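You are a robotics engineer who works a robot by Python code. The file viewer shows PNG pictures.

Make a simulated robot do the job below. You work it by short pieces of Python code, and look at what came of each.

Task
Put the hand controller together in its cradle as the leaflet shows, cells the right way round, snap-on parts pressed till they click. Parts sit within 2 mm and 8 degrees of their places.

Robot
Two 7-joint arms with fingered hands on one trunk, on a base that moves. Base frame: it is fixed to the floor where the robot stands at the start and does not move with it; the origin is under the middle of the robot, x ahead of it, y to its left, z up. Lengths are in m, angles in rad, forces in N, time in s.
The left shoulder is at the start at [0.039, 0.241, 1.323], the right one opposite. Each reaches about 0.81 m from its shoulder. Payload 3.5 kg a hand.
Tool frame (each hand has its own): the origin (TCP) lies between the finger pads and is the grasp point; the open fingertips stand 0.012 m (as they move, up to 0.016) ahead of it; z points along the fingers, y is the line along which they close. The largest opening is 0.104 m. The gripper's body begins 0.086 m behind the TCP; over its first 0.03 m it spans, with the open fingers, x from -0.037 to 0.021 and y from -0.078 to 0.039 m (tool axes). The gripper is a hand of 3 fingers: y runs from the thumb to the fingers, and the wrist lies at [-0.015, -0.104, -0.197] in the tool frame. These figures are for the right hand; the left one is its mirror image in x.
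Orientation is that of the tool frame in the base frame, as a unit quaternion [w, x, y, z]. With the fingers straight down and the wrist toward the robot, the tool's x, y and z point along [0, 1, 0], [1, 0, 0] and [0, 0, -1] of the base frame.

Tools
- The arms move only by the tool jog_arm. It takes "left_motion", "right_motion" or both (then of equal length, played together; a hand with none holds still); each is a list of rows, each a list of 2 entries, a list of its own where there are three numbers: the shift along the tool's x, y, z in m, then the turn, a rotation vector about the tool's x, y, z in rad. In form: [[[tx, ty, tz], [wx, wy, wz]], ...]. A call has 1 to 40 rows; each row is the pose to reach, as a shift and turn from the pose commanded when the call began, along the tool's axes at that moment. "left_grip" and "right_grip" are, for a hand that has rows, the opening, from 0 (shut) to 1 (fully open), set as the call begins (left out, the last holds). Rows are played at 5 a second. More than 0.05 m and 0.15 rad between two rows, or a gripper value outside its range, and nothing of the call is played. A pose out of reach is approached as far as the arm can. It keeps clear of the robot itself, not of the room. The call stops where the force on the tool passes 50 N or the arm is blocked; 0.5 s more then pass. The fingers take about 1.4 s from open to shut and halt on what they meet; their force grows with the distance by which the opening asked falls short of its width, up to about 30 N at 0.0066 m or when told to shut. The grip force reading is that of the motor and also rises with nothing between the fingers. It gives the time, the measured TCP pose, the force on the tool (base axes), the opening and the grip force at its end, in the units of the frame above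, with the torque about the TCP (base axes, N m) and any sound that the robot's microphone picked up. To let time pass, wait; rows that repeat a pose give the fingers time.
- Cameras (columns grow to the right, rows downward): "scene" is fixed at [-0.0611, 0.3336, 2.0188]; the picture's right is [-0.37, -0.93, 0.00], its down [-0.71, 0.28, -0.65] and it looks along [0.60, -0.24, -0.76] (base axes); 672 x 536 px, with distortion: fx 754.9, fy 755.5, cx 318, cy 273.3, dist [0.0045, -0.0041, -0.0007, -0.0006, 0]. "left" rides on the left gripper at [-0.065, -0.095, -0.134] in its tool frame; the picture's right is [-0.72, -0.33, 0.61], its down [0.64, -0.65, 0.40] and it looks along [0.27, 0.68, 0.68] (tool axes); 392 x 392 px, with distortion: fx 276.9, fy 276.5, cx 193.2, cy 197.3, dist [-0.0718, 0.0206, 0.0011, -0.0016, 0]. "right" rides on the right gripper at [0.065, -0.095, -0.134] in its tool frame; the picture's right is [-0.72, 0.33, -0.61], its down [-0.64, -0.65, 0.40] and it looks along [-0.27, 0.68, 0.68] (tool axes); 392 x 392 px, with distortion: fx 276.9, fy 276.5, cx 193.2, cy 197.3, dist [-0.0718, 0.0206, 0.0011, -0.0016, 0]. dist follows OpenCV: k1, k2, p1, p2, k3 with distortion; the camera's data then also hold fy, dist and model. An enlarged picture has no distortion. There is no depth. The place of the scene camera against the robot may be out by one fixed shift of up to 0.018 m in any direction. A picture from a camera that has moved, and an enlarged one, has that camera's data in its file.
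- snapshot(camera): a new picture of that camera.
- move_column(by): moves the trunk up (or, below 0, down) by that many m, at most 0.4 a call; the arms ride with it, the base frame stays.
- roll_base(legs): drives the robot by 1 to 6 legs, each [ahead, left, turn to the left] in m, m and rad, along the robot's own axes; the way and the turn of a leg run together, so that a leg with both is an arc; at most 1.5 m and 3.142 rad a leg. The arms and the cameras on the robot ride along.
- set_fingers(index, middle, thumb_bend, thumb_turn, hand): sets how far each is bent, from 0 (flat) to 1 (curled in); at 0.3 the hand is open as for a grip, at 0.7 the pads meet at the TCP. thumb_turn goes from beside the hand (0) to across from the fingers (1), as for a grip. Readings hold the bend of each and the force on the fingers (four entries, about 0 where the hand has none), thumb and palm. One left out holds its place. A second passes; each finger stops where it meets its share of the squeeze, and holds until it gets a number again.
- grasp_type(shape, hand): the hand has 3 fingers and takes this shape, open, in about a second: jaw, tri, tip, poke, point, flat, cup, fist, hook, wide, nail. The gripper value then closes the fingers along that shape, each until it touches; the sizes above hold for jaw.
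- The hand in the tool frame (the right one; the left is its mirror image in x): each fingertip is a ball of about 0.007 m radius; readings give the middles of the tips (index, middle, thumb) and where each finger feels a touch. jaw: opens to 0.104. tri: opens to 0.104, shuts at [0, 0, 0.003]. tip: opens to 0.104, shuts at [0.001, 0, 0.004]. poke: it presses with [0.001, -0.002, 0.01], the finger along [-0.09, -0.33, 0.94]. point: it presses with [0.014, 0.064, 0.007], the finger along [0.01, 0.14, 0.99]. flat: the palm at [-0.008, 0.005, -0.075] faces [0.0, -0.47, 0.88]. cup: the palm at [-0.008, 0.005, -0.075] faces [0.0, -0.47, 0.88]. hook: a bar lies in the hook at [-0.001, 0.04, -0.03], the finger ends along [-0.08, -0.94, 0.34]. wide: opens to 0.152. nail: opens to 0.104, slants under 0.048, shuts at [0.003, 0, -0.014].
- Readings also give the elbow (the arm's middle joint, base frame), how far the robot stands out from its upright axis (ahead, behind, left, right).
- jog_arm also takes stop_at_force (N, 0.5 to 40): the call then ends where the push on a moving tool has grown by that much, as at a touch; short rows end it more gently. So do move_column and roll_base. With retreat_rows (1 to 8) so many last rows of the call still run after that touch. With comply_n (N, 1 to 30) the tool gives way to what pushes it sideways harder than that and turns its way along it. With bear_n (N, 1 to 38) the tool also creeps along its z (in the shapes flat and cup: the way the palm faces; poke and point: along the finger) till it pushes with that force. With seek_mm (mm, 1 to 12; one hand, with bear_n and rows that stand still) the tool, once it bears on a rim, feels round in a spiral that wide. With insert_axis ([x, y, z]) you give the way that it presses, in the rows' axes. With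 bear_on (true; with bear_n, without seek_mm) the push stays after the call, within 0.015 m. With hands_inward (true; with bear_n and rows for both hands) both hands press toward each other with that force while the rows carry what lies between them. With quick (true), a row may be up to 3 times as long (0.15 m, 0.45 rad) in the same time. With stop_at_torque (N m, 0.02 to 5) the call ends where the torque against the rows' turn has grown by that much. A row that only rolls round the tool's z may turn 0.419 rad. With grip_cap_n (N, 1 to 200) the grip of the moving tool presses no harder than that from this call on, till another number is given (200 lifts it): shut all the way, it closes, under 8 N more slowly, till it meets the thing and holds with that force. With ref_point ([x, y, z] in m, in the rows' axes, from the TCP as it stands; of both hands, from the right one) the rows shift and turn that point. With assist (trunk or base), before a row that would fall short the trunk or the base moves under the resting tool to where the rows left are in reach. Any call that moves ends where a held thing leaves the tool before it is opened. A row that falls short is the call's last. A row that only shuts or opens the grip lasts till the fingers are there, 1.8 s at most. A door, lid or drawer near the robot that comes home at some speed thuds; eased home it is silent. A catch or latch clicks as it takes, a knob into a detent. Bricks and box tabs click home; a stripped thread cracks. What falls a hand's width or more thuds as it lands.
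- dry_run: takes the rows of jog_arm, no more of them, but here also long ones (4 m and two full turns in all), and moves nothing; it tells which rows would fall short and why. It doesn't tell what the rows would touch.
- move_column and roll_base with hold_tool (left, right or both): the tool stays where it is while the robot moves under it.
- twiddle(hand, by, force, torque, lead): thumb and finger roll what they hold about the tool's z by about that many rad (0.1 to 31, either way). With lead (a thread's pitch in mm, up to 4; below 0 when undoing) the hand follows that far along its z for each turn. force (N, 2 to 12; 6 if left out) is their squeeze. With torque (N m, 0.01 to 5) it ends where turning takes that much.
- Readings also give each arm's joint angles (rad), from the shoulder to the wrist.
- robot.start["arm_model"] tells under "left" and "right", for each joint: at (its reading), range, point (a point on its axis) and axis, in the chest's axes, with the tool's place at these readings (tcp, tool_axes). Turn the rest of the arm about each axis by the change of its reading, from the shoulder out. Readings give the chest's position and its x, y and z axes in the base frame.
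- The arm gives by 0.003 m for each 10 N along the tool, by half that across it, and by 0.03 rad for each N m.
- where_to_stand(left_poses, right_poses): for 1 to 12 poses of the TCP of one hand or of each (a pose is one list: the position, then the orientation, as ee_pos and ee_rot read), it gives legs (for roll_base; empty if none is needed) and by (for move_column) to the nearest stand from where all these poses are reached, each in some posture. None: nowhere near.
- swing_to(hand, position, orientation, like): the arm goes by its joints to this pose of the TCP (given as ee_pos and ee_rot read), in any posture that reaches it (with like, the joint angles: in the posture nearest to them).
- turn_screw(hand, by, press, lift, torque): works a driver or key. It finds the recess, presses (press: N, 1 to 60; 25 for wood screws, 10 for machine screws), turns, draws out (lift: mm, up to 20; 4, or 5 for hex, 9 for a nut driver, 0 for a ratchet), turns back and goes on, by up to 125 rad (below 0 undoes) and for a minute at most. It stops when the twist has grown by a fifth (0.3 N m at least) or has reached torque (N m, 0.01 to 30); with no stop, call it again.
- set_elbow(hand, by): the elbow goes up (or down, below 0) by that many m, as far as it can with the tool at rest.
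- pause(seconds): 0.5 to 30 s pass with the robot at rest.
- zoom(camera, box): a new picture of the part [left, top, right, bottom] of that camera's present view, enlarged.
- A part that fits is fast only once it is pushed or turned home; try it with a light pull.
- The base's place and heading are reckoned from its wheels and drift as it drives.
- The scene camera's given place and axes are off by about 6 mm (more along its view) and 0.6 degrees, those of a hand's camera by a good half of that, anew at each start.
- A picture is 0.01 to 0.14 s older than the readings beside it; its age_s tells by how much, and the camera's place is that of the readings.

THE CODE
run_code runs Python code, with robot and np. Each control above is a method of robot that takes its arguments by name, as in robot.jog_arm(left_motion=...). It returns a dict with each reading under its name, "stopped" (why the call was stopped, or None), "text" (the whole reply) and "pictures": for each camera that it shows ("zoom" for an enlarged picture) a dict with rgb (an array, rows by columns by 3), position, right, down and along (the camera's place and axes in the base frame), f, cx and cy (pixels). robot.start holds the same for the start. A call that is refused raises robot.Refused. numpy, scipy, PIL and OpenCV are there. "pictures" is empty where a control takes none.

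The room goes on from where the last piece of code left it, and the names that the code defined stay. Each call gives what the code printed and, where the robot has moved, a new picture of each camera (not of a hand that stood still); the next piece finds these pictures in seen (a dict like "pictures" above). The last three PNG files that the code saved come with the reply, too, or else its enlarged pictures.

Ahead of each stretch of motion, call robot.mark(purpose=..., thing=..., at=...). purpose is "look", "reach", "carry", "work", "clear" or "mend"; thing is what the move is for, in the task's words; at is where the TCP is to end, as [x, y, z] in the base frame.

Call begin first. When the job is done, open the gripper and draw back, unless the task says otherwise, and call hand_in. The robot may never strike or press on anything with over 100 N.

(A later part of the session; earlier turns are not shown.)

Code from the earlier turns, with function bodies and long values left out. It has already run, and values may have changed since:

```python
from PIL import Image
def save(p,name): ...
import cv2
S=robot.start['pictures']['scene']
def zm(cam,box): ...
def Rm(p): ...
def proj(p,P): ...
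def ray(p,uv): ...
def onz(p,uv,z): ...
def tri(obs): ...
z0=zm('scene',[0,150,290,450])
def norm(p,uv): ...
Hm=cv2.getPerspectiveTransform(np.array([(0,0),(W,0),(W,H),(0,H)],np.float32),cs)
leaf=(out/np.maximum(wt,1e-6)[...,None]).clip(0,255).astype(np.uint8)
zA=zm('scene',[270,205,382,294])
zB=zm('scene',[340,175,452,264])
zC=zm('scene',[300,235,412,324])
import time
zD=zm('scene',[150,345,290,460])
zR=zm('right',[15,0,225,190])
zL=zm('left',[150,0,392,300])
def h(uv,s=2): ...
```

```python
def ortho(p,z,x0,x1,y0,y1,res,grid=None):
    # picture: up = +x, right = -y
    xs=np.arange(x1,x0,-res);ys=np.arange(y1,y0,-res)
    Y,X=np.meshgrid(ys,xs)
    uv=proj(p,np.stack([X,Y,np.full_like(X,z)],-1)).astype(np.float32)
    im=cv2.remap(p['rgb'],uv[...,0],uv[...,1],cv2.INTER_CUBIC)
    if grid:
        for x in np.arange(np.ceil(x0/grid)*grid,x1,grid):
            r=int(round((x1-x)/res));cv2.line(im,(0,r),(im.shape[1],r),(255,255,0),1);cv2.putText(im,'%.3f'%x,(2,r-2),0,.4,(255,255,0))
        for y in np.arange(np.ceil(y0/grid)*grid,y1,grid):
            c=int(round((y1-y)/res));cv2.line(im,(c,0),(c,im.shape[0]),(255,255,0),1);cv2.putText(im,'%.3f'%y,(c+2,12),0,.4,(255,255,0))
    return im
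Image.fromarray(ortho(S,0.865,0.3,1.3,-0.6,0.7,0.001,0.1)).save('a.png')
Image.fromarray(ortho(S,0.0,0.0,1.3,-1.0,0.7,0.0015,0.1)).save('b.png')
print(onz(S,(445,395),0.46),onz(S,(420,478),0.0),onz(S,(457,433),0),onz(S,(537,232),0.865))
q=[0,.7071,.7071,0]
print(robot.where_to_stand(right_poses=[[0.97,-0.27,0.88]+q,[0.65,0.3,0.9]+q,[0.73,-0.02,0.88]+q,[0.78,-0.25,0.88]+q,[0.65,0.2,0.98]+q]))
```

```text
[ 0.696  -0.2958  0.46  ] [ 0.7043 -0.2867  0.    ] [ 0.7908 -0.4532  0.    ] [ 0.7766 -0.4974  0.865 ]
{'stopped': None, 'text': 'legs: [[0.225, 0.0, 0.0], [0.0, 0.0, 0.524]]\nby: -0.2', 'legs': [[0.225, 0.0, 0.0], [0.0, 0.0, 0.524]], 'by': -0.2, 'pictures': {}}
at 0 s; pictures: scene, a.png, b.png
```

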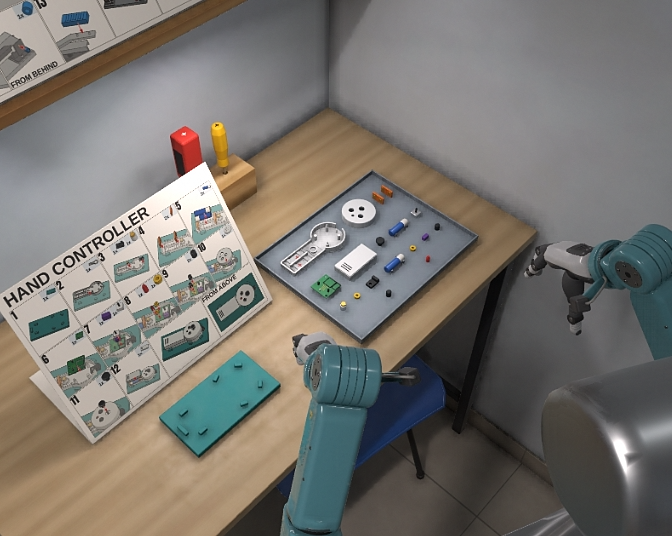

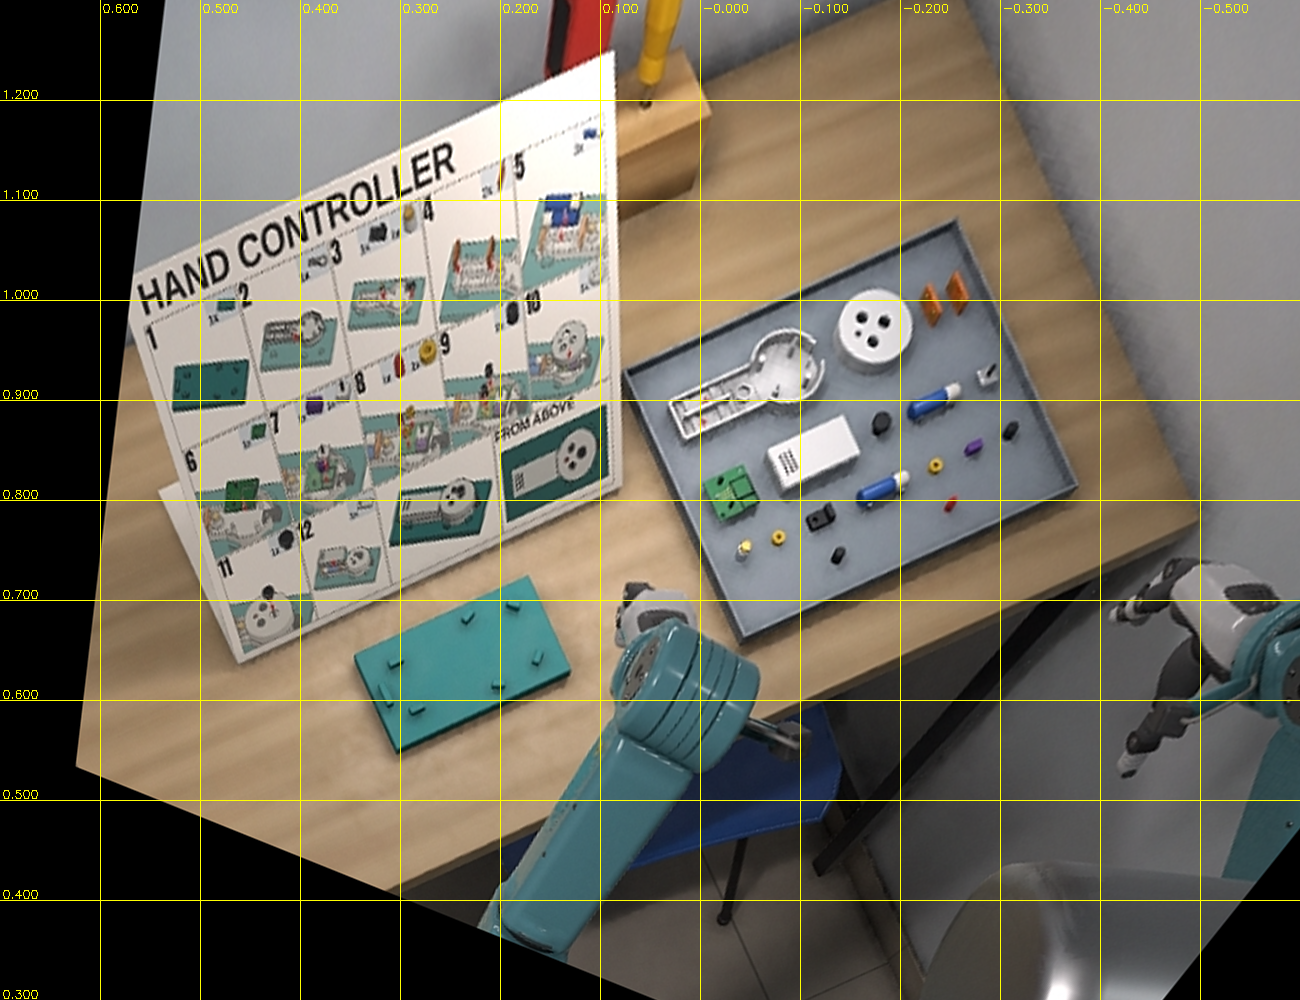

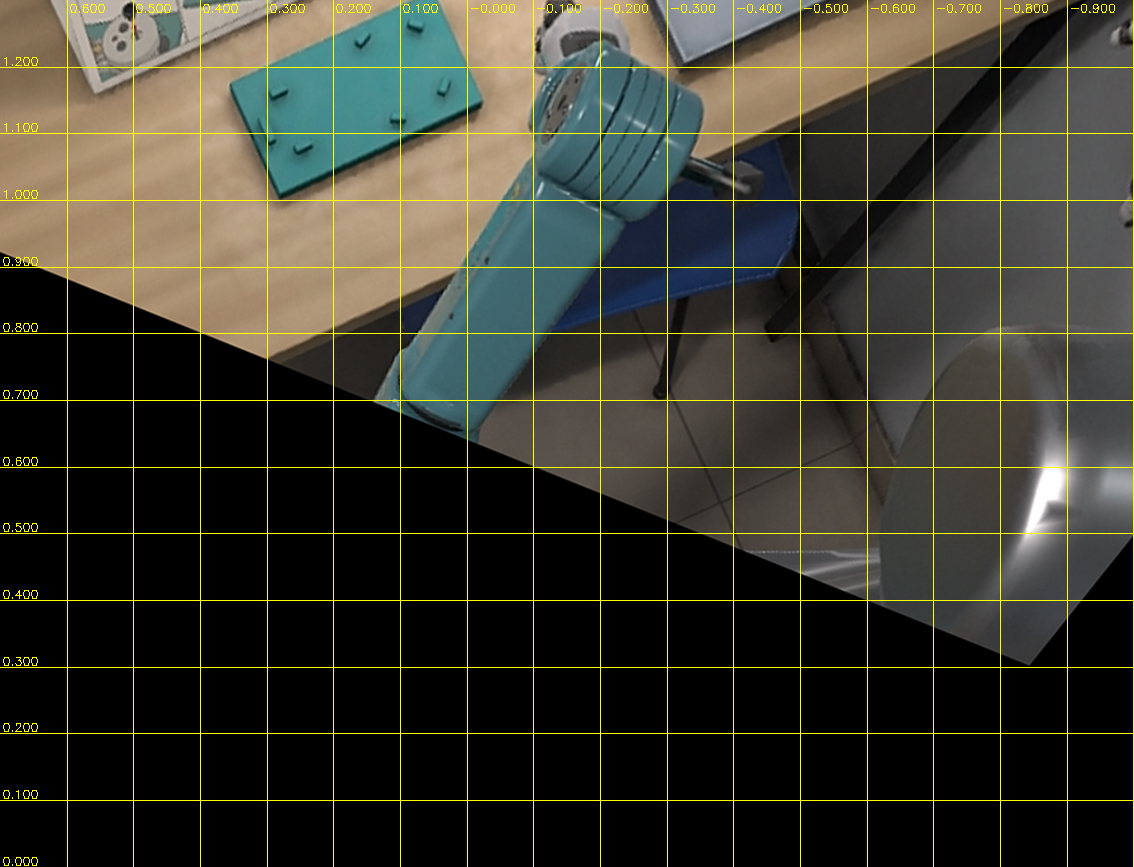

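```python
from scipy.spatial.transform import Rotation as Ro
from scipy.optimize import least_squares
AM=robot.start['arm_model']
def fk(hand,q):
    m=AM[hand];R=np.eye(3);t=np.zeros(3);pts=[]
    for i in range(7):
        a=np.array(m['axis'][i]);a=a/np.linalg.norm(a);p=np.array(m['point'][i])
        pts.append(R@p+t)
        Ri=Ro.from_rotvec(a*(q[i]-m['at'][i])).as_matrix()
        t=R@(p-Ri@p)+t;R=R@Ri
    return R@np.array(m['tcp'])+t,R@np.array(m['tool_axes']).T,np.array(pts)
TH=np.radians(24.5)
def Rz(a): return Ro.from_rotvec([0,0,a]).as_matrix()
R0=np.array([[0,1,0],[1,0,0],[0,0,-1.]]).T
def ik(hand,P,R,cp,cR,q0=None,tries=1,seed=0):
    rng=np.random.default_rng(seed);m=AM[hand];lo,hi=np.array(m['range']).T
    Pc=cR.T@(P-cp);Rc=cR.T@R;sols=[]
    for k in range(tries):
        qs=np.array(m['at']) if (k==0 and q0 is None) else (np.array(q0) if k==0 else rng.uniform(lo+.1,hi-.1))
        qs=np.clip(qs,lo+.03,hi-.03)
        def f(q):
            p,r,_=fk(hand,q);return np.r_[p-Pc,0.2*Ro.from_matrix(r@Rc.T).as_rotvec(),1e-4*(q-qs)]
        s=least_squares(f,qs,bounds=(lo+.02,hi-.02),max_nfev=60)
        e=np.linalg.norm(s.fun[:6]);sols.append((e,s.x,fk(hand,s.x)[2]@cR.T+cp))
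    return sols
p,r,pts=fk('right',[0,0,0,0.035,0,0,0]);print(pts,p)
cR=np.array(robot.start['chest axes']).T
T={'plate far':(0.804,-0.647,0.88),'btn far':(0.658,-0.641,0.875),'motor':(0.661,-0.334,0.88),'tail':(0.677,0.02,0.89),'head':(0.677,-0.09,0.9),'cell':(0.66,-0.5,0.875),'cell2':(0.72,-0.58,0.875),'bay':(0.67,-0.01,0.89)}
for zc in [1.32,1.22]:
  cp=np.array([0.21+0.02,-0.17,zc]);print(zc)
  for n,P in T.items():
    o=[]
    for yaw in [-180,-135,-90,-45,0,45,90,135]:
        s=ik('right',np.array(P),Rz(np.radians(yaw))@R0,cp,cR,tries=3)
        o.append('%4d'%round(1000*min(x[0] for x in s)))
    print('%10s'%n,*o)
```

```text
[[ 0.02   -0.1735  0.    ]
 [ 0.02   -0.2405  0.    ]
 [ 0.02   -0.2405 -0.0905]
 [ 0.0487 -0.2406 -0.3016]
 [ 0.0231 -0.2405 -0.3917]
 [ 0.0297 -0.2405 -0.5809]
 [ 0.0316 -0.2405 -0.6359]] [ 0.0021 -0.2254 -0.8025]
1.32
 plate far  102   66   16    0    0   36   83  109
   btn far   17    0    0    0    0    0    7   28
     motor    0    0    0    0    0    0    0    0
      tail  105  124  111   69   18    0   12   62
      head   56   66   45    1    0    0    0   21
      cell    0    0    0    0    0    0    0    0
     cell2   41    7    0    0    0    0   18   45
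       bay   88  105   91   49    0    0    0   46
1.22
 plate far   84   46    0    0    0   14   64   92
   btn far    0    0    0    0    0    0    0    6
     motor    0    0    0    0    0    0    0    0
      tail   90  111  100   59    5    0    0   44
      head   40   51   32    0    0    0    0    2
      cell    0    0    0    0    0    0    0    0
     cell2   20    0    0    0    0    0    0   24
       bay   72   92   79   38    0    0    0   27
at 0 s; pictures: none, as the robot has not moved
```

```python
RT=Rz(TH)
def B(p): return RT@np.asarray(p,float)       # table frame -> base
def Tf(p): return np.asarray(p,float)@RT      # base -> table frame
keys=['t','stopped','right_ee_pos','right_ee_rot','right_wrist_force','right_wrist_torque','right_opening','right_grasp_force','right_finger forces','right_fingertips','right_joint angles']
print([k for k in dir(robot) if not k.startswith('_')])
robot.mark(purpose='reach',thing='lower shell',at=[0.88,-0.05,0.9])
last=robot.roll_base(legs=[[0.2445,-0.1115,0.515]])
print(last['text'])
```

```text
['Refused', 'start']
t: 2.2
left_ee_pos: [0.592, 0.2959, 1.0917]
left_ee_rot: [0.0, 0.503, 0.864, 0.0]
left_wrist_force: [0.3, -0.2, 0.7]
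left_wrist_torque: [-0.01, 0.0, 0.01]
left_opening: 0.1036
left_grasp_force: 0.1
left_shape: jaw
left_bend: [0.3, 0.3, 0.3, 0.97]
left_finger forces: [0.0, 0.0, 0.0, 0.1, 0.1, 0.0]
left_fingertips: [[-0.0056, 0.058, 0.0028], [0.0116, 0.0593, 0.004], [-0.0002, -0.0593, 0.002]]
left_joint angles: [0.564, 0.087, -0.412, 2.149, 0.03, -1.991, 0.431]
left_elbow: [0.3175, 0.2815, 1.0738]
right_ee_pos: [0.7899, -0.0319, 1.1008]
right_ee_rot: [-0.001, 0.502, 0.865, 0.0]
right_wrist_force: [0.1, 0.5, -0.6]
right_wrist_torque: [-0.01, 0.01, 0.03]
right_opening: 0.1037
right_grasp_force: 0.1
right_shape: jaw
right_bend: [0.3, 0.3, 0.3, 0.97]
right_finger forces: [0.0, 0.0, 0.0, 0.0, 0.0, 0.0]
right_fingertips: [[0.0053, 0.0579, 0.0026], [-0.0107, 0.0598, 0.0044], [0.0001, -0.0582, 0.002]]
right_joint angles: [0.534, 0.368, -0.131, 2.162, 0.361, -1.918, 0.326]
right_elbow: [0.5991, -0.2456, 1.0841]
trunk travel left (down, up): [-0.419, 0.335]
robot x, y, heading: [0.2606, -0.0407, 0.517]
stands out: [0.542, 0.24, 0.319, 0.41]
chest position: [0.2759, -0.0318, 1.3247]
chest axes: [[0.868, 0.4938, -0.0529], [-0.4945, 0.8692, 0.0], [0.046, 0.0261, 0.9986]]
at 2 s; pictures: scene, right, left
```

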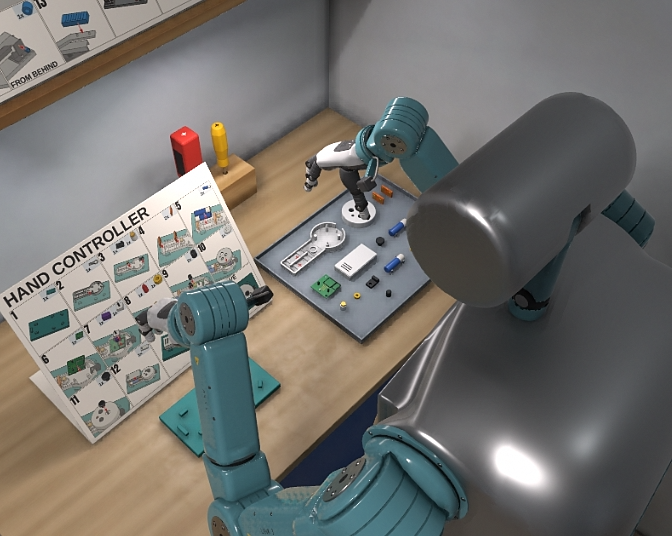

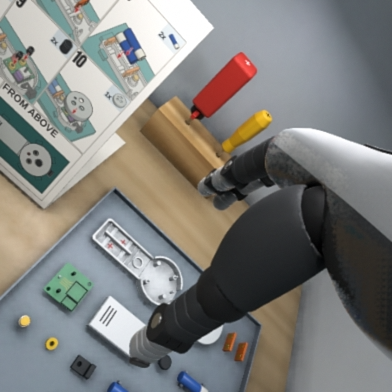

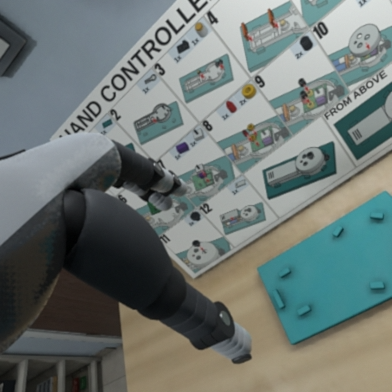

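```python
def qR(q): return Ro.from_quat([q[1],q[2],q[3],q[0]]).as_matrix()
def pose(r,hand): return np.array(r[hand+'_ee_pos'],float),qR(r[hand+'_ee_rot'])
for r,pics in [(robot.start,robot.start['pictures']),(last,seen)]:
  for hd in ['left','right']:
    P,R=pose(r,hd);p=pics[hd]
    print(hd,r[hd+'_ee_pos'],r[hd+'_ee_rot'],R.T@(p['position']-P),(Rm(p)@R).round(4).tolist())
    Pc,Rc,_=fk(hd,r[hd+'_joint angles']);cR=np.array(r['chest axes']).T
    print('   fk',cR@Pc+np.array(r['chest position'])-P)
print(last.keys(), last['pictures'].keys())
r=robot.snapshot(camera='right');print(r.keys(),r['text']);print({k:v for k,v in r['pictures']['right'].items() if k!='rgb'})
print({k:v for k,v in seen['right'].items() if k!='rgb'})
zR1=zm('right',[10,200,200,390]);zL1=zm('left',[245,185,392,350])
def show(z,n,s=2):
    im=z['rgb'] if isinstance(z,dict) else z
    Image.fromarray(im).resize((int(im.shape[1]*s),int(im.shape[0]*s)),Image.LANCZOS).save(n+'.png')
show(zR1,'a');show(zL1,'b')
```

```text
left [0.4545, 0.1302, 1.0921] [0.0, 0.707, 0.707, 0.0] [-0.0657 -0.0944 -0.133 ] [[-0.7186, -0.3266, 0.614], [0.6412, -0.6529, 0.4031], [0.2693, 0.6834, 0.6786]]
   fk [ 0.0007 -0.0007 -0.0007]
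right [0.4646, -0.2538, 1.1018] [0.0, 0.707, 0.707, -0.001] [ 0.0651 -0.0952 -0.1321] [[-0.7202, 0.3264, -0.6122], [-0.641, -0.6507, 0.4069], [-0.2655, 0.6855, 0.6779]]
   fk [ 0.0014  0.0012 -0.0014]
left [0.592, 0.2959, 1.0917] [0.0, 0.503, 0.864, 0.0] [-0.0633 -0.0964 -0.1344] [[-0.7199, -0.3248, 0.6133], [0.639, -0.6551, 0.4031], [0.2708, 0.6822, 0.6792]]
   fk [-0.0017 -0.     -0.0002]
right [0.7899, -0.0319, 1.1008] [-0.001, 0.502, 0.865, 0.0] [ 0.0655 -0.0964 -0.1316] [[-0.7192, 0.3244, -0.6145], [-0.6399, -0.6539, 0.4036], [-0.271, 0.6834, 0.6778]]
   fk [-0.0012  0.0011 -0.0003]
dict_keys(['stopped', 'text', 't', 'left_ee_pos', 'left_ee_rot', 'left_wrist_force', 'left_wrist_torque', 'left_opening', 'left_grasp_force', 'left_shape', 'left_bend', 'left_finger forces', 'left_fingertips', 'left_joint angles', 'left_elbow', 'right_ee_pos', 'right_ee_rot', 'right_wrist_force', 'right_wrist_torque', 'right_opening', 'right_grasp_force', 'right_shape', 'right_bend', 'right_finger forces', 'right_fingertips', 'right_joint angles', 'right_elbow', 'trunk travel left (down, up)', 'robot x, y, heading', 'stands out', 'chest position', 'chest axes', 'pictures']) dict_keys([])
dict_keys(['stopped', 'text', 'taken', 'pictures']) taken
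{'position': array([ 0.6739, -0.023 ,  1.2326]), 'right': array([ 0.6395, -0.4641,  0.6129]), 'down': array([-0.251 , -0.8796, -0.404 ]), 'along': array([ 0.7267,  0.1044, -0.679 ]), 'f': 276.9, 'cx': 193.2, 'cy': 197.3, 'fy': 276.5, 'dist': array([-0.0718,  0.0206,  0.0011, -0.0016,  0.    ]), 'model': 'radial', 'age_s': 0.053}
{'position': array([ 0.6739, -0.023 ,  1.2326]), 'right': array([ 0.6395, -0.4641,  0.6129]), 'down': array([-0.251 , -0.8796, -0.404 ]), 'along': array([ 0.7267,  0.1044, -0.679 ]), 'f': 276.9, 'cx': 193.2, 'cy': 197.3, 'fy': 276.5, 'dist': array([-0.0718,  0.0206,  0.0011, -0.0016,  0.    ]), 'model': 'radial', 'age_s': 0.053}
at 2 s; pictures: a.png, b.png
```

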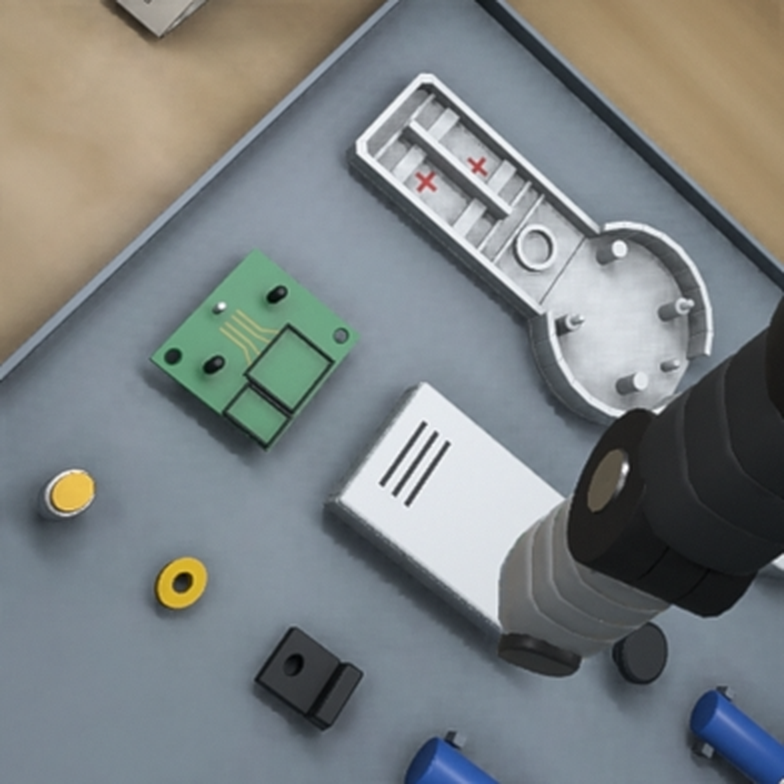

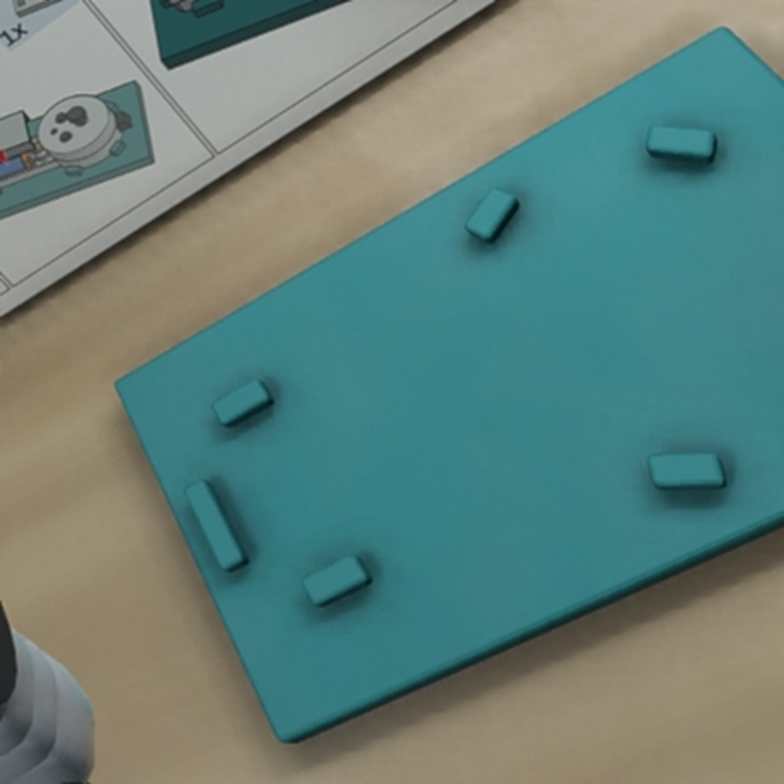

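```python
V={}   # stored views
V['R0']=zR;V['L0']=zL;V['R1']=zR1;V['L1']=zL1
LOG=[]
last=robot.move_column(by=-0.10);LOG.append(last)
print(last['text'])
```

```text
t: 3.9
left_ee_pos: [0.5907, 0.2945, 0.9915]
left_ee_rot: [0.001, 0.503, 0.864, 0.0]
left_wrist_force: [0.0, -0.1, 0.6]
left_wrist_torque: [0.0, 0.01, -0.01]
left_opening: 0.1036
left_grasp_force: 0.1
left_shape: jaw
left_bend: [0.3, 0.3, 0.3, 0.97]
left_finger forces: [0.0, 0.0, 0.0, 0.0, 0.0, 0.0]
left_fingertips: [[-0.0056, 0.058, 0.0028], [0.0116, 0.0593, 0.004], [-0.0002, -0.0593, 0.002]]
left_joint angles: [0.503, -0.152, -0.279, 2.236, -0.234, -2.012, 0.136]
left_elbow: [0.3427, 0.2169, 0.9553]
right_ee_pos: [0.7887, -0.0314, 1.0021]
right_ee_rot: [0.0, 0.502, 0.865, 0.001]
right_wrist_force: [-0.6, 0.1, 0.6]
right_wrist_torque: [-0.03, -0.03, 0.01]
right_opening: 0.1037
right_grasp_force: 0.1
right_shape: jaw
right_bend: [0.3, 0.3, 0.3, 0.97]
right_finger forces: [0.0, 0.1, 0.1, 0.0, 0.0, 0.0]
right_fingertips: [[0.0053, 0.0579, 0.0026], [-0.0107, 0.0598, 0.0044], [0.0001, -0.0582, 0.002]]
right_joint angles: [0.56, 0.419, -0.138, 2.251, 0.407, -1.948, 0.391]
right_elbow: [0.6194, -0.2558, 0.9851]
trunk travel left (down, up): [-0.319, 0.435]
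robot x, y, heading: [0.261, -0.0408, 0.519]
stands out: [0.541, 0.24, 0.301, 0.426]
chest position: [0.2939, -0.023, 1.2224]
chest axes: [[0.8635, 0.4917, -0.1124], [-0.4948, 0.869, -0.0001], [0.0976, 0.0557, 0.9937]]
at 4 s; pictures: scene, right, left
```

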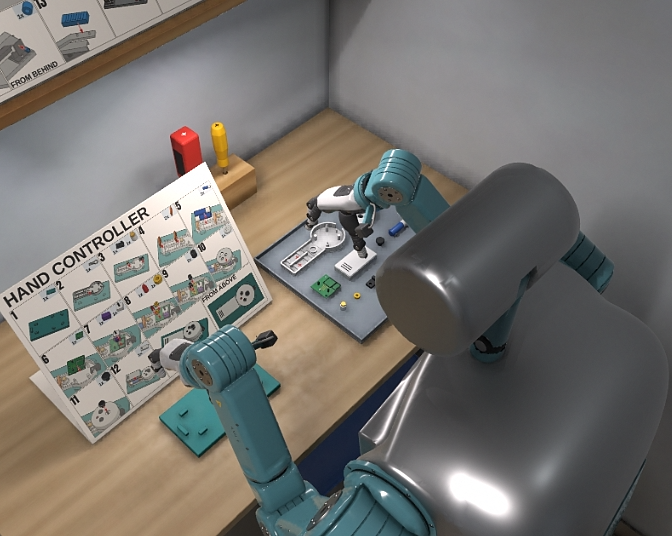

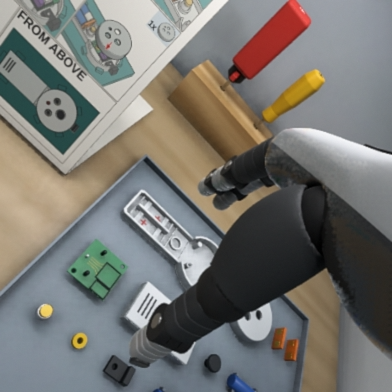

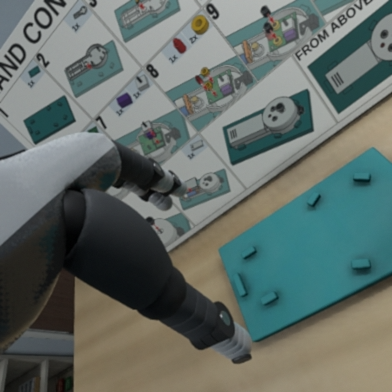

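```python
def mosaic(cam,box,s=4):
    W0,H0=(672,536) if cam=='scene' else (392,392)
    tw,th=W0/s,H0/s
    l,t,r,b=box
    nxx=max(1,int(np.ceil((r-l-tw)/(tw*.85)))+1);nyy=max(1,int(np.ceil((b-t-th)/(th*.85)))+1)
    xs=np.linspace(l,r-tw,nxx) if nxx>1 else [(l+r-tw)/2]
    ys=np.linspace(t,b-th,nyy) if nyy>1 else [(t+b-th)/2]
    tiles=[]
    for x in xs:
        for y in ys:
            x_=min(max(x,0),W0-tw);y_=min(max(y,0),H0-th)
            tiles.append(zm(cam,[x_,y_,x_+tw,y_+th]))
    if len(tiles)==1:
        o=dict(tiles[0]);o['cam']=cam;return o
    f=np.mean([z['f'] for z in tiles])
    x0=min(-z['cx']/z['f'] for z in tiles);x1=max((z['rgb'].shape[1]-1-z['cx'])/z['f'] for z in tiles)
    y0=min(-z['cy']/z['f'] for z in tiles);y1=max((z['rgb'].shape[0]-1-z['cy'])/z['f'] for z in tiles)
    Wm,Hm_=int((x1-x0)*f),int((y1-y0)*f)
    gx,gy=np.meshgrid(np.arange(Wm)/f+x0,np.arange(Hm_)/f+y0)
    out=np.zeros((Hm_,Wm,3),np.float32);wt=np.zeros((Hm_,Wm),np.float32)
    for z in tiles:
        hh,ww=z['rgb'].shape[:2]
        u=(gx*z['f']+z['cx']).astype(np.float32);v=(gy*z['f']+z['cy']).astype(np.float32)
        w=np.clip(np.minimum(np.minimum(u,ww-1-u),np.minimum(v,hh-1-v)),0,None)
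        out+=cv2.remap(z['rgb'],u,v,cv2.INTER_CUBIC)*w[...,None];wt+=w
    o={k:tiles[0][k] for k in ['position','right','down','along']}
    o.update(rgb=(out/np.maximum(wt,1e-6)[...,None]).clip(0,255).astype(np.uint8),f=f,cx=-x0*f,cy=-y0*f,cam=cam)
    return o
t0=time.time()
V['R2']=mosaic('right',[0,0,330,392],3)
V['L2']=mosaic('left',[0,0,392,360],3)
print(time.time()-t0,V['R2']['rgb'].shape,V['L2']['rgb'].shape)
show(V['R2'],'a',1);show(V['L2'],'b',1)
for hd in ['left','right']:
    P,R=pose(last,hd);p=seen[hd]
    Pc,Rc,_=fk(hd,last[hd+'_joint angles']);cR=np.array(last['chest axes']).T
    Pf=cR@Pc+np.array(last['chest position']);Rf=cR@Rc
    print(hd,p['position'],R.T@(p['position']-P),Rf.T@(p['position']-Pf),(Rm(p)@Rf).round(4).tolist())
```

```text
16.488266944885254 (1179, 996, 3) (1088, 1183, 3)
left [0.5395 0.1918 1.1266] [-0.0643 -0.0951 -0.1351] [-0.0648 -0.094  -0.1354] [[-0.719, -0.3288, 0.6123], [0.6415, -0.653, 0.4025], [0.2675, 0.6822, 0.6806]]
right [ 0.6734 -0.0232  1.135 ] [ 0.0645 -0.0958 -0.133 ] [ 0.0649 -0.095  -0.1351] [[-0.7176, 0.3265, -0.6152], [-0.6425, -0.6514, 0.4037], [-0.2689, 0.6849, 0.6772]]
at 4 s; pictures: a.png, b.png
```

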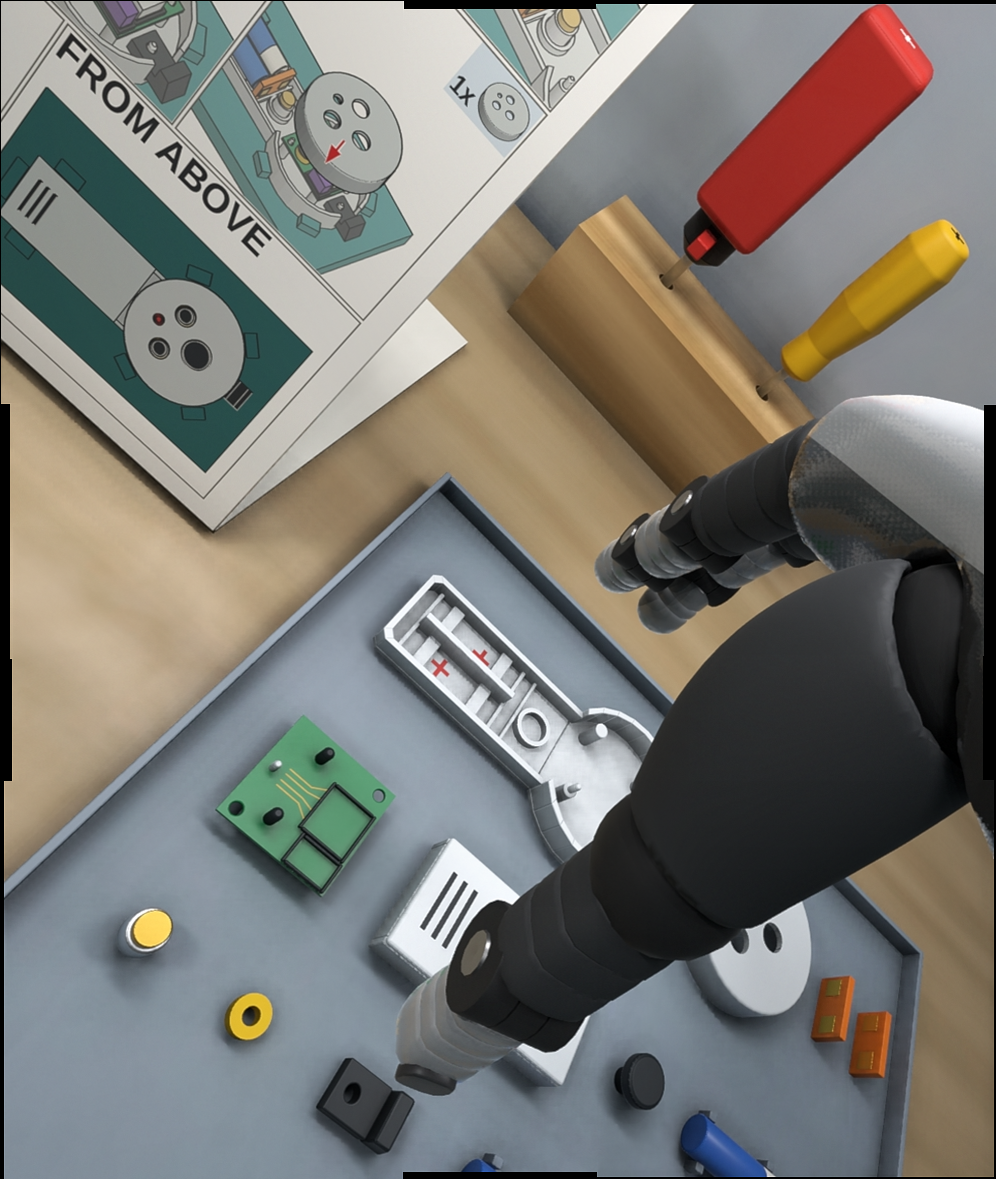

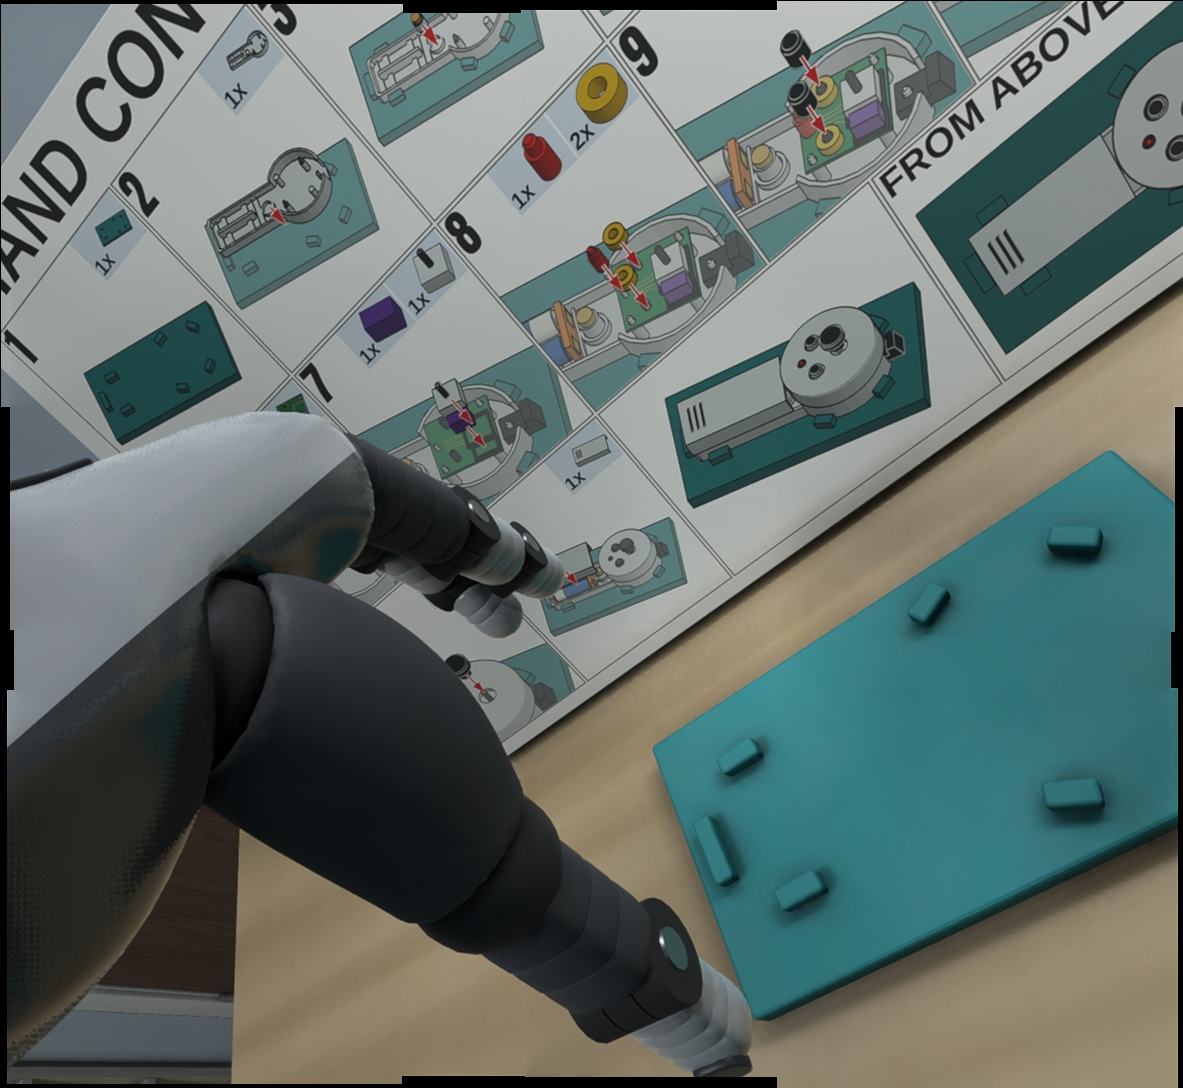

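```python
for k in ['R0','R1']: V[k]['cam']='right'
for k in ['L0','L1']: V[k]['cam']='left'
V['R0']['pre']=V['L0']['pre']=True
for k,z in dict(A=zA,B=zB,C=zC,D=zD).items(): z['cam']='scene';V[k]=z
SL=dict(z0);SL['cam']='scene'
OBS={}
def add(view,s,**pts):
    for n,uv in pts.items(): OBS.setdefault(n,{})[view]=np.array(h(uv,s))
add('C',2,motor=(520,825),ring1=(683,724),holeA=(305,501),holeB=(313,731),trig=(843,586),cap=(961,62))
add('A',2,plus=(358,723),mring=(517,533),postTF=(543,368),postHN=(826,365))
add('B',2,fbig=(259,405),ring2=(873,876))
add('R1',2,motor=(73,491),ring1=(182,582),trig=(294,664),holeB=(173,356),holeA=(341,336),plus=(427,182),mring=(534,246),postTF=(620,249),postHN=(640,382),cap=(645,653))
add('R2',1,motor=(151,927),ring1=(251,1016),trig=(352,1093),holeB=(236,807),holeA=(379,795),plus=(440,668),mring=(531,726),postTF=(600,731),cap=(643,1080),fbig=(773,938))
add('R0',2,motor=(190,315),ring1=(269,374),ring2=(568,527),cap=(528,419),fbig=(594,355),mring=(370,229))
add('L0',2,motor=(479,286),ring1=(514,248),ring2=(636,48),cap=(535,90))
add('D',2,lT=(322,789),lTF=(329,621),lTN=(511,793),lNF=(632,301),lNN=(893,537),lHF=(840,179))
add('L1',2,lT=(214,525),lTF=(240,402),lTN=(335,580),lNF=(491,212),lNN=(685,468),lHF=(680,141))
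add('L2',1,lT=(713,849),lTF=(738,755),lTN=(799,888),lNF=(927,602),lNN=(1072,793),lHF=(1074,539))
sift=cv2.SIFT_create(6000)
def gray(im): return cv2.cvtColor(im,cv2.COLOR_RGB2GRAY)
leafS=cv2.resize(leaf,None,fx=.5,fy=.5,interpolation=cv2.INTER_AREA)
kL,dL=sift.detectAndCompute(gray(leafS),None)
def hp(g,s=4):
    g=g.astype(np.float32);return cv2.GaussianBlur(g,(0,0),1.)-cv2.GaussianBlur(g,(0,0),s)
def subpix(c):
    j,i=np.unravel_index(c.argmax(),c.shape)
    if not(0<i<c.shape[1]-1 and 0<j<c.shape[0]-1): return None
    dx=.5*(c[j,i-1]-c[j,i+1])/(c[j,i-1]-2*c[j,i]+c[j,i+1]);dy=.5*(c[j-1,i]-c[j+1,i])/(c[j-1,i]-2*c[j,i]+c[j+1,i])
    return i+dx,j+dy,c[j,i]
gL=hp(gray(leafS))
LP=cv2.goodFeaturesToTrack(gray(leafS),120,.03,55,blockSize=15)[:,0].astype(int)
LP=[p for p in LP if 30<p[0]<1170 and 30<p[1]<845]
def leafmatch(view,Hinit=None):
    v=V[view]
    if Hinit is None:
        k,d=sift.detectAndCompute(gray(v['rgb']),None)
        m=[a for a,b in cv2.BFMatcher().knnMatch(dL,d,k=2) if a.distance<.8*b.distance]
        Hh,inl=cv2.findHomography(np.float32([kL[a.queryIdx].pt for a in m]),np.float32([k[a.trainIdx].pt for a in m]),cv2.RANSAC,3)
    else: Hh=Hinit
    wv=hp(gray(cv2.warpPerspective(v['rgb'],Hh,(1200,875),flags=cv2.INTER_CUBIC|cv2.WARP_INVERSE_MAP)))
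    n=0
    for i,(x,y) in enumerate(LP):
        r=subpix(cv2.matchTemplate(wv[y-30:y+31,x-30:x+31],gL[y-20:y+21,x-20:x+21],cv2.TM_CCOEFF_NORMED))
        if r and r[2]>.85:
            p=Hh@np.array([x+r[0]-10,y+r[1]-10,1]);OBS.setdefault('lf%d'%i,{})[view]=p[:2]/p[2];n+=1
            q=Hm@np.array([2*x+.5,2*y+.5,1]);OBS['lf%d'%i]['SL']=np.array([q[0]/q[2]*4536,q[1]/q[2]*4536])
    return n
SL.update(f=4536.,cx=0.,cy=0.);V['SL']=SL
print(leafmatch('R2'),leafmatch('L2'))
from scipy.sparse import lil_matrix
CAL={'right':np.zeros(6),'left':np.zeros(6),'scene':np.zeros(6),'pre':np.zeros(3)}
def cam(v,cal=None,d=None):
    cal=cal or CAL
    Rc=Rm(v);U,_,Vt=np.linalg.svd(Rc);Rc=U@Vt;p=np.array(v['position'],float);c=cal[v['cam']]
    p=p+Rc.T@c[:3];Rc=Ro.from_rotvec(c[3:]).as_matrix().T@Rc
    if v.get('pre'):
        a=cal['pre'];p=Rz(a[2])@p+np.array([a[0],a[1],0]);Rc=Rc@Rz(a[2]).T
    p=Tf(p);Rc=Rc@RT
    if d is None: d=v.get('d')
    if d is not None: p=p+d[:3];Rc=Rc@Ro.from_rotvec(d[3:]).as_matrix().T
    o=dict(v);o.update(position=p,right=Rc[0],down=Rc[1],along=Rc[2]);return o
PTS={}
def grp(k): return V[k].get('grp',k)
def BA(sp=0.0005,sr=0.001,verbose=True):
    names=[n for n in OBS if len(OBS[n])>=2]
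    hv=sorted({grp(k) for n in names for k in OBS[n] if V[k]['cam']!='scene'})
    X0=np.array([PTS[n] if n in PTS else tri([(cam(V[k]),uv) for k,uv in OBS[n].items()])[0] for n in names])
    byv={}
    for i,n in enumerate(names):
        for k,uv in OBS[n].items(): byv.setdefault(k,[]).append((i,uv))
    byv={k:(np.array([a for a,b in l]),np.array([b for a,b in l])) for k,l in byv.items()}
    nb=21+6*len(hv)
    def unp(x): return {'right':x[:6],'left':x[6:12],'scene':x[12:18],'pre':x[18:21]},{k:x[21+6*i:27+6*i] for i,k in enumerate(hv)},x[nb:].reshape(-1,3)
    pri=np.r_[[.003]*3,[.005]*3,[.003]*3,[.005]*3,[.015]*3,[.015]*3,.005,.005,.01,np.tile([sp]*3+[sr]*3,len(hv))]
    def f(x):
        cal,ds,X=unp(x);res=[x[:nb]/pri]
        for k,(ii,uv) in byv.items():
            c=cam(V[k],cal,ds.get(grp(k),np.zeros(6)));res.append(((proj(c,X[ii])-uv)/V[k].get('sig',.5)).ravel())
        return np.concatenate(res)
    x0=np.r_[CAL['right'],CAL['left'],CAL['scene'],CAL['pre'],np.zeros(6*len(hv)),X0.ravel()]
    x=x0.copy()
    for it in range(12):
        r0=f(x);J=np.zeros((len(r0),len(x)))
        for j in range(nb):
            e=x.copy();e[j]+=1e-6;J[:,j]=(f(e)-r0)/1e-6
        rows=np.concatenate([np.repeat(ii,2) for k,(ii,uv) in byv.items()])
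        for a in range(3):
            e=x.copy();e[nb+a::3]+=1e-6;J[np.arange(nb,len(r0)),nb+3*rows+a]=((f(e)-r0)/1e-6)[nb:]
        w=np.ones(len(r0));w[nb:]=1/np.sqrt(np.maximum(1,np.abs(r0[nb:])/2))
        Jw=J*w[:,None];Hs=Jw.T@Jw;dx=-np.linalg.solve(Hs,Jw.T@(r0*w));x+=dx
        if np.abs(dx).max()<2e-6:break
    cal,ds,X=unp(x);sd=np.sqrt(np.diag(np.linalg.inv(Hs)))
    CAL.update({k:v.copy() for k,v in cal.items()})
    for k in V:
        if grp(k) in ds: V[k]['d']=ds[grp(k)].copy()
    for n,p in zip(names,X): PTS[n]=p
    if verbose:
        for i,k in enumerate(['right','left','scene','pre']): print(k,(cal[k]*1000).round(1),(sd[6*i:6*i+len(cal[k])]*1000).round(1))
        for k,(ii,uv) in byv.items():
            e=proj(cam(V[k]),X[ii])-uv;print(k,len(ii),'rms %.2f'%np.sqrt((e**2).mean()),(ds.get(grp(k),np.zeros(6))*1000).round(1))
BA()
for n in PTS:
    if not n.startswith('lf'): print(n,PTS[n])
```

```text
14 54
right [ 0.2 -0.8  0.6  1.4 -1.6  3.1] [2.2 2.2 2.2 2.6 3.1 2.8]
left [ 1.1 -0.3 -1.3  1.5  3.6 -5.2] [2.2 2.2 2.1 3.1 2.6 3.1]
scene [-8.  13.2 -3.1  1.1 -2.6  7.5] [3.9 4.3 6.4 3.1 2.8 3. ]
pre [-2.8 -0.8 -0.2] [2.  2.5 2.7]
C 6 rms 0.37 [0. 0. 0. 0. 0. 0.]
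R1 10 rms 0.27 [-0.   0.   0.3 -0.  -0.2  0.5]
R2 24 rms 0.34 [ 0.1  0.2 -0.1  0.5 -0.2 -0.3]
R0 6 rms 0.33 [-0.2 -0.1 -0.2 -0.1  0.4 -0.2]
L0 4 rms 0.24 [ 0.2  0.2  0.2 -0.2 -0.5  0.3]
A 4 rms 0.20 [0. 0. 0. 0. 0. 0.]
B 2 rms 0.24 [0. 0. 0. 0. 0. 0.]
D 6 rms 0.38 [0. 0. 0. 0. 0. 0.]
L1 6 rms 0.42 [-0.  -0.7 -0.4 -0.7  0.2 -1.6]
L2 60 rms 0.28 [-0.1  0.5  0.2  0.4  0.3  1.3]
SL 62 rms 0.08 [0. 0. 0. 0. 0. 0.]
motor [ 0.6576 -0.3258  0.8799]
ring1 [ 0.6572 -0.3653  0.8698]
holeA [ 0.7326 -0.3564  0.8721]
holeB [ 0.6985 -0.3217  0.8725]
trig [ 0.6572 -0.4047  0.8698]
cap [ 0.7135 -0.4994  0.879 ]
plus [ 0.7934 -0.3464  0.8673]
mring [ 0.7992 -0.3912  0.8737]
postTF [ 0.8182 -0.4177  0.88  ]
postHN [ 0.7833 -0.4513  0.88  ]
fbig [ 0.7977 -0.5383  0.884 ]
ring2 [ 0.6549 -0.5338  0.8718]
lT [0.6769 0.0548 0.8757]
lTF [0.7021 0.0319 0.8762]
lTN [0.6514 0.0322 0.876 ]
lNF [ 0.7121 -0.0512  0.8777]
lNN [ 0.6394 -0.0507  0.8765]
lHF [ 0.7035 -0.0965  0.8779]
at 4 s; pictures: none, as the robot has not moved
```

```python
def top(v,z,c,hu,hv,res=0.0002,grid=0.01):
    p=cam(v);x0,x1,y0,y1=c[0]-hu,c[0]+hu,c[1]-hv,c[1]+hv
    im=ortho(p,z,x0,x1,y0,y1,res)
    if grid:
        for x in np.arange(np.ceil(x0/grid)*grid,x1,grid):
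            for y in np.arange(np.ceil(y0/grid)*grid,y1,grid):
                cv2.drawMarker(im,(int(round((y1-y)/res)),int(round((x1-x)/res))),(255,0,255),cv2.MARKER_CROSS,5,1)
            cv2.putText(im,'%d'%round(x*1000),(2,int(round((x1-x)/res))+4),0,.4,(255,255,0))
        for y in np.arange(np.ceil(y0/grid)*grid,y1,grid):
            cv2.putText(im,'%d'%round(y*1000),(int(round((y1-y)/res))-14,12),0,.4,(255,255,0))
    return im
def vh(v,top_uv,ztop,bot_uv,s=2):
    p=cam(v);P=onz(p,h(top_uv,s),ztop);o,w=ray(p,h(bot_uv,s))
    t=((P-o)[:2]@w[:2])/(w[:2]@w[:2]);return P,(o+t*w)[2]
print(vh(zA,(543,368),0.880,(545,421)),vh(zA,(664,515),0.879,(663,575)),vh(zA,(302,817),0.874,(302,857)),vh(zA,(957,866),0.876,(957,912)),vh(zC,(683,724),0.8698,(682,745)))
show(np.vstack([top(V['A'],0.8745,(0.8,-0.39),.045,.095,.00016),top(V['R1'],0.8745,(0.8,-0.39),.045,.095,.00016)]),'a',1)
show(np.vstack([top(V['D'],0.8765,(0.677,-0.032),.06,.105,.0002),top(V['L2'],0.8765,(0.677,-0.032),.06,.105,.0002)]),'b',1)
```

```text
(array([ 0.8183, -0.4177,  0.88  ]), np.float64(0.8666577830470474)) (array([ 0.7806, -0.4077,  0.879 ]), np.float64(0.8638124921136829)) (array([ 0.7815, -0.3213,  0.874 ]), np.float64(0.8637704888911508)) (array([ 0.6946, -0.3859,  0.876 ]), np.float64(0.8642260373478949)) (array([ 0.6573, -0.3651,  0.8698]), np.float64(0.8643535436516459))
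at 4 s; pictures: a.png, b.png
```

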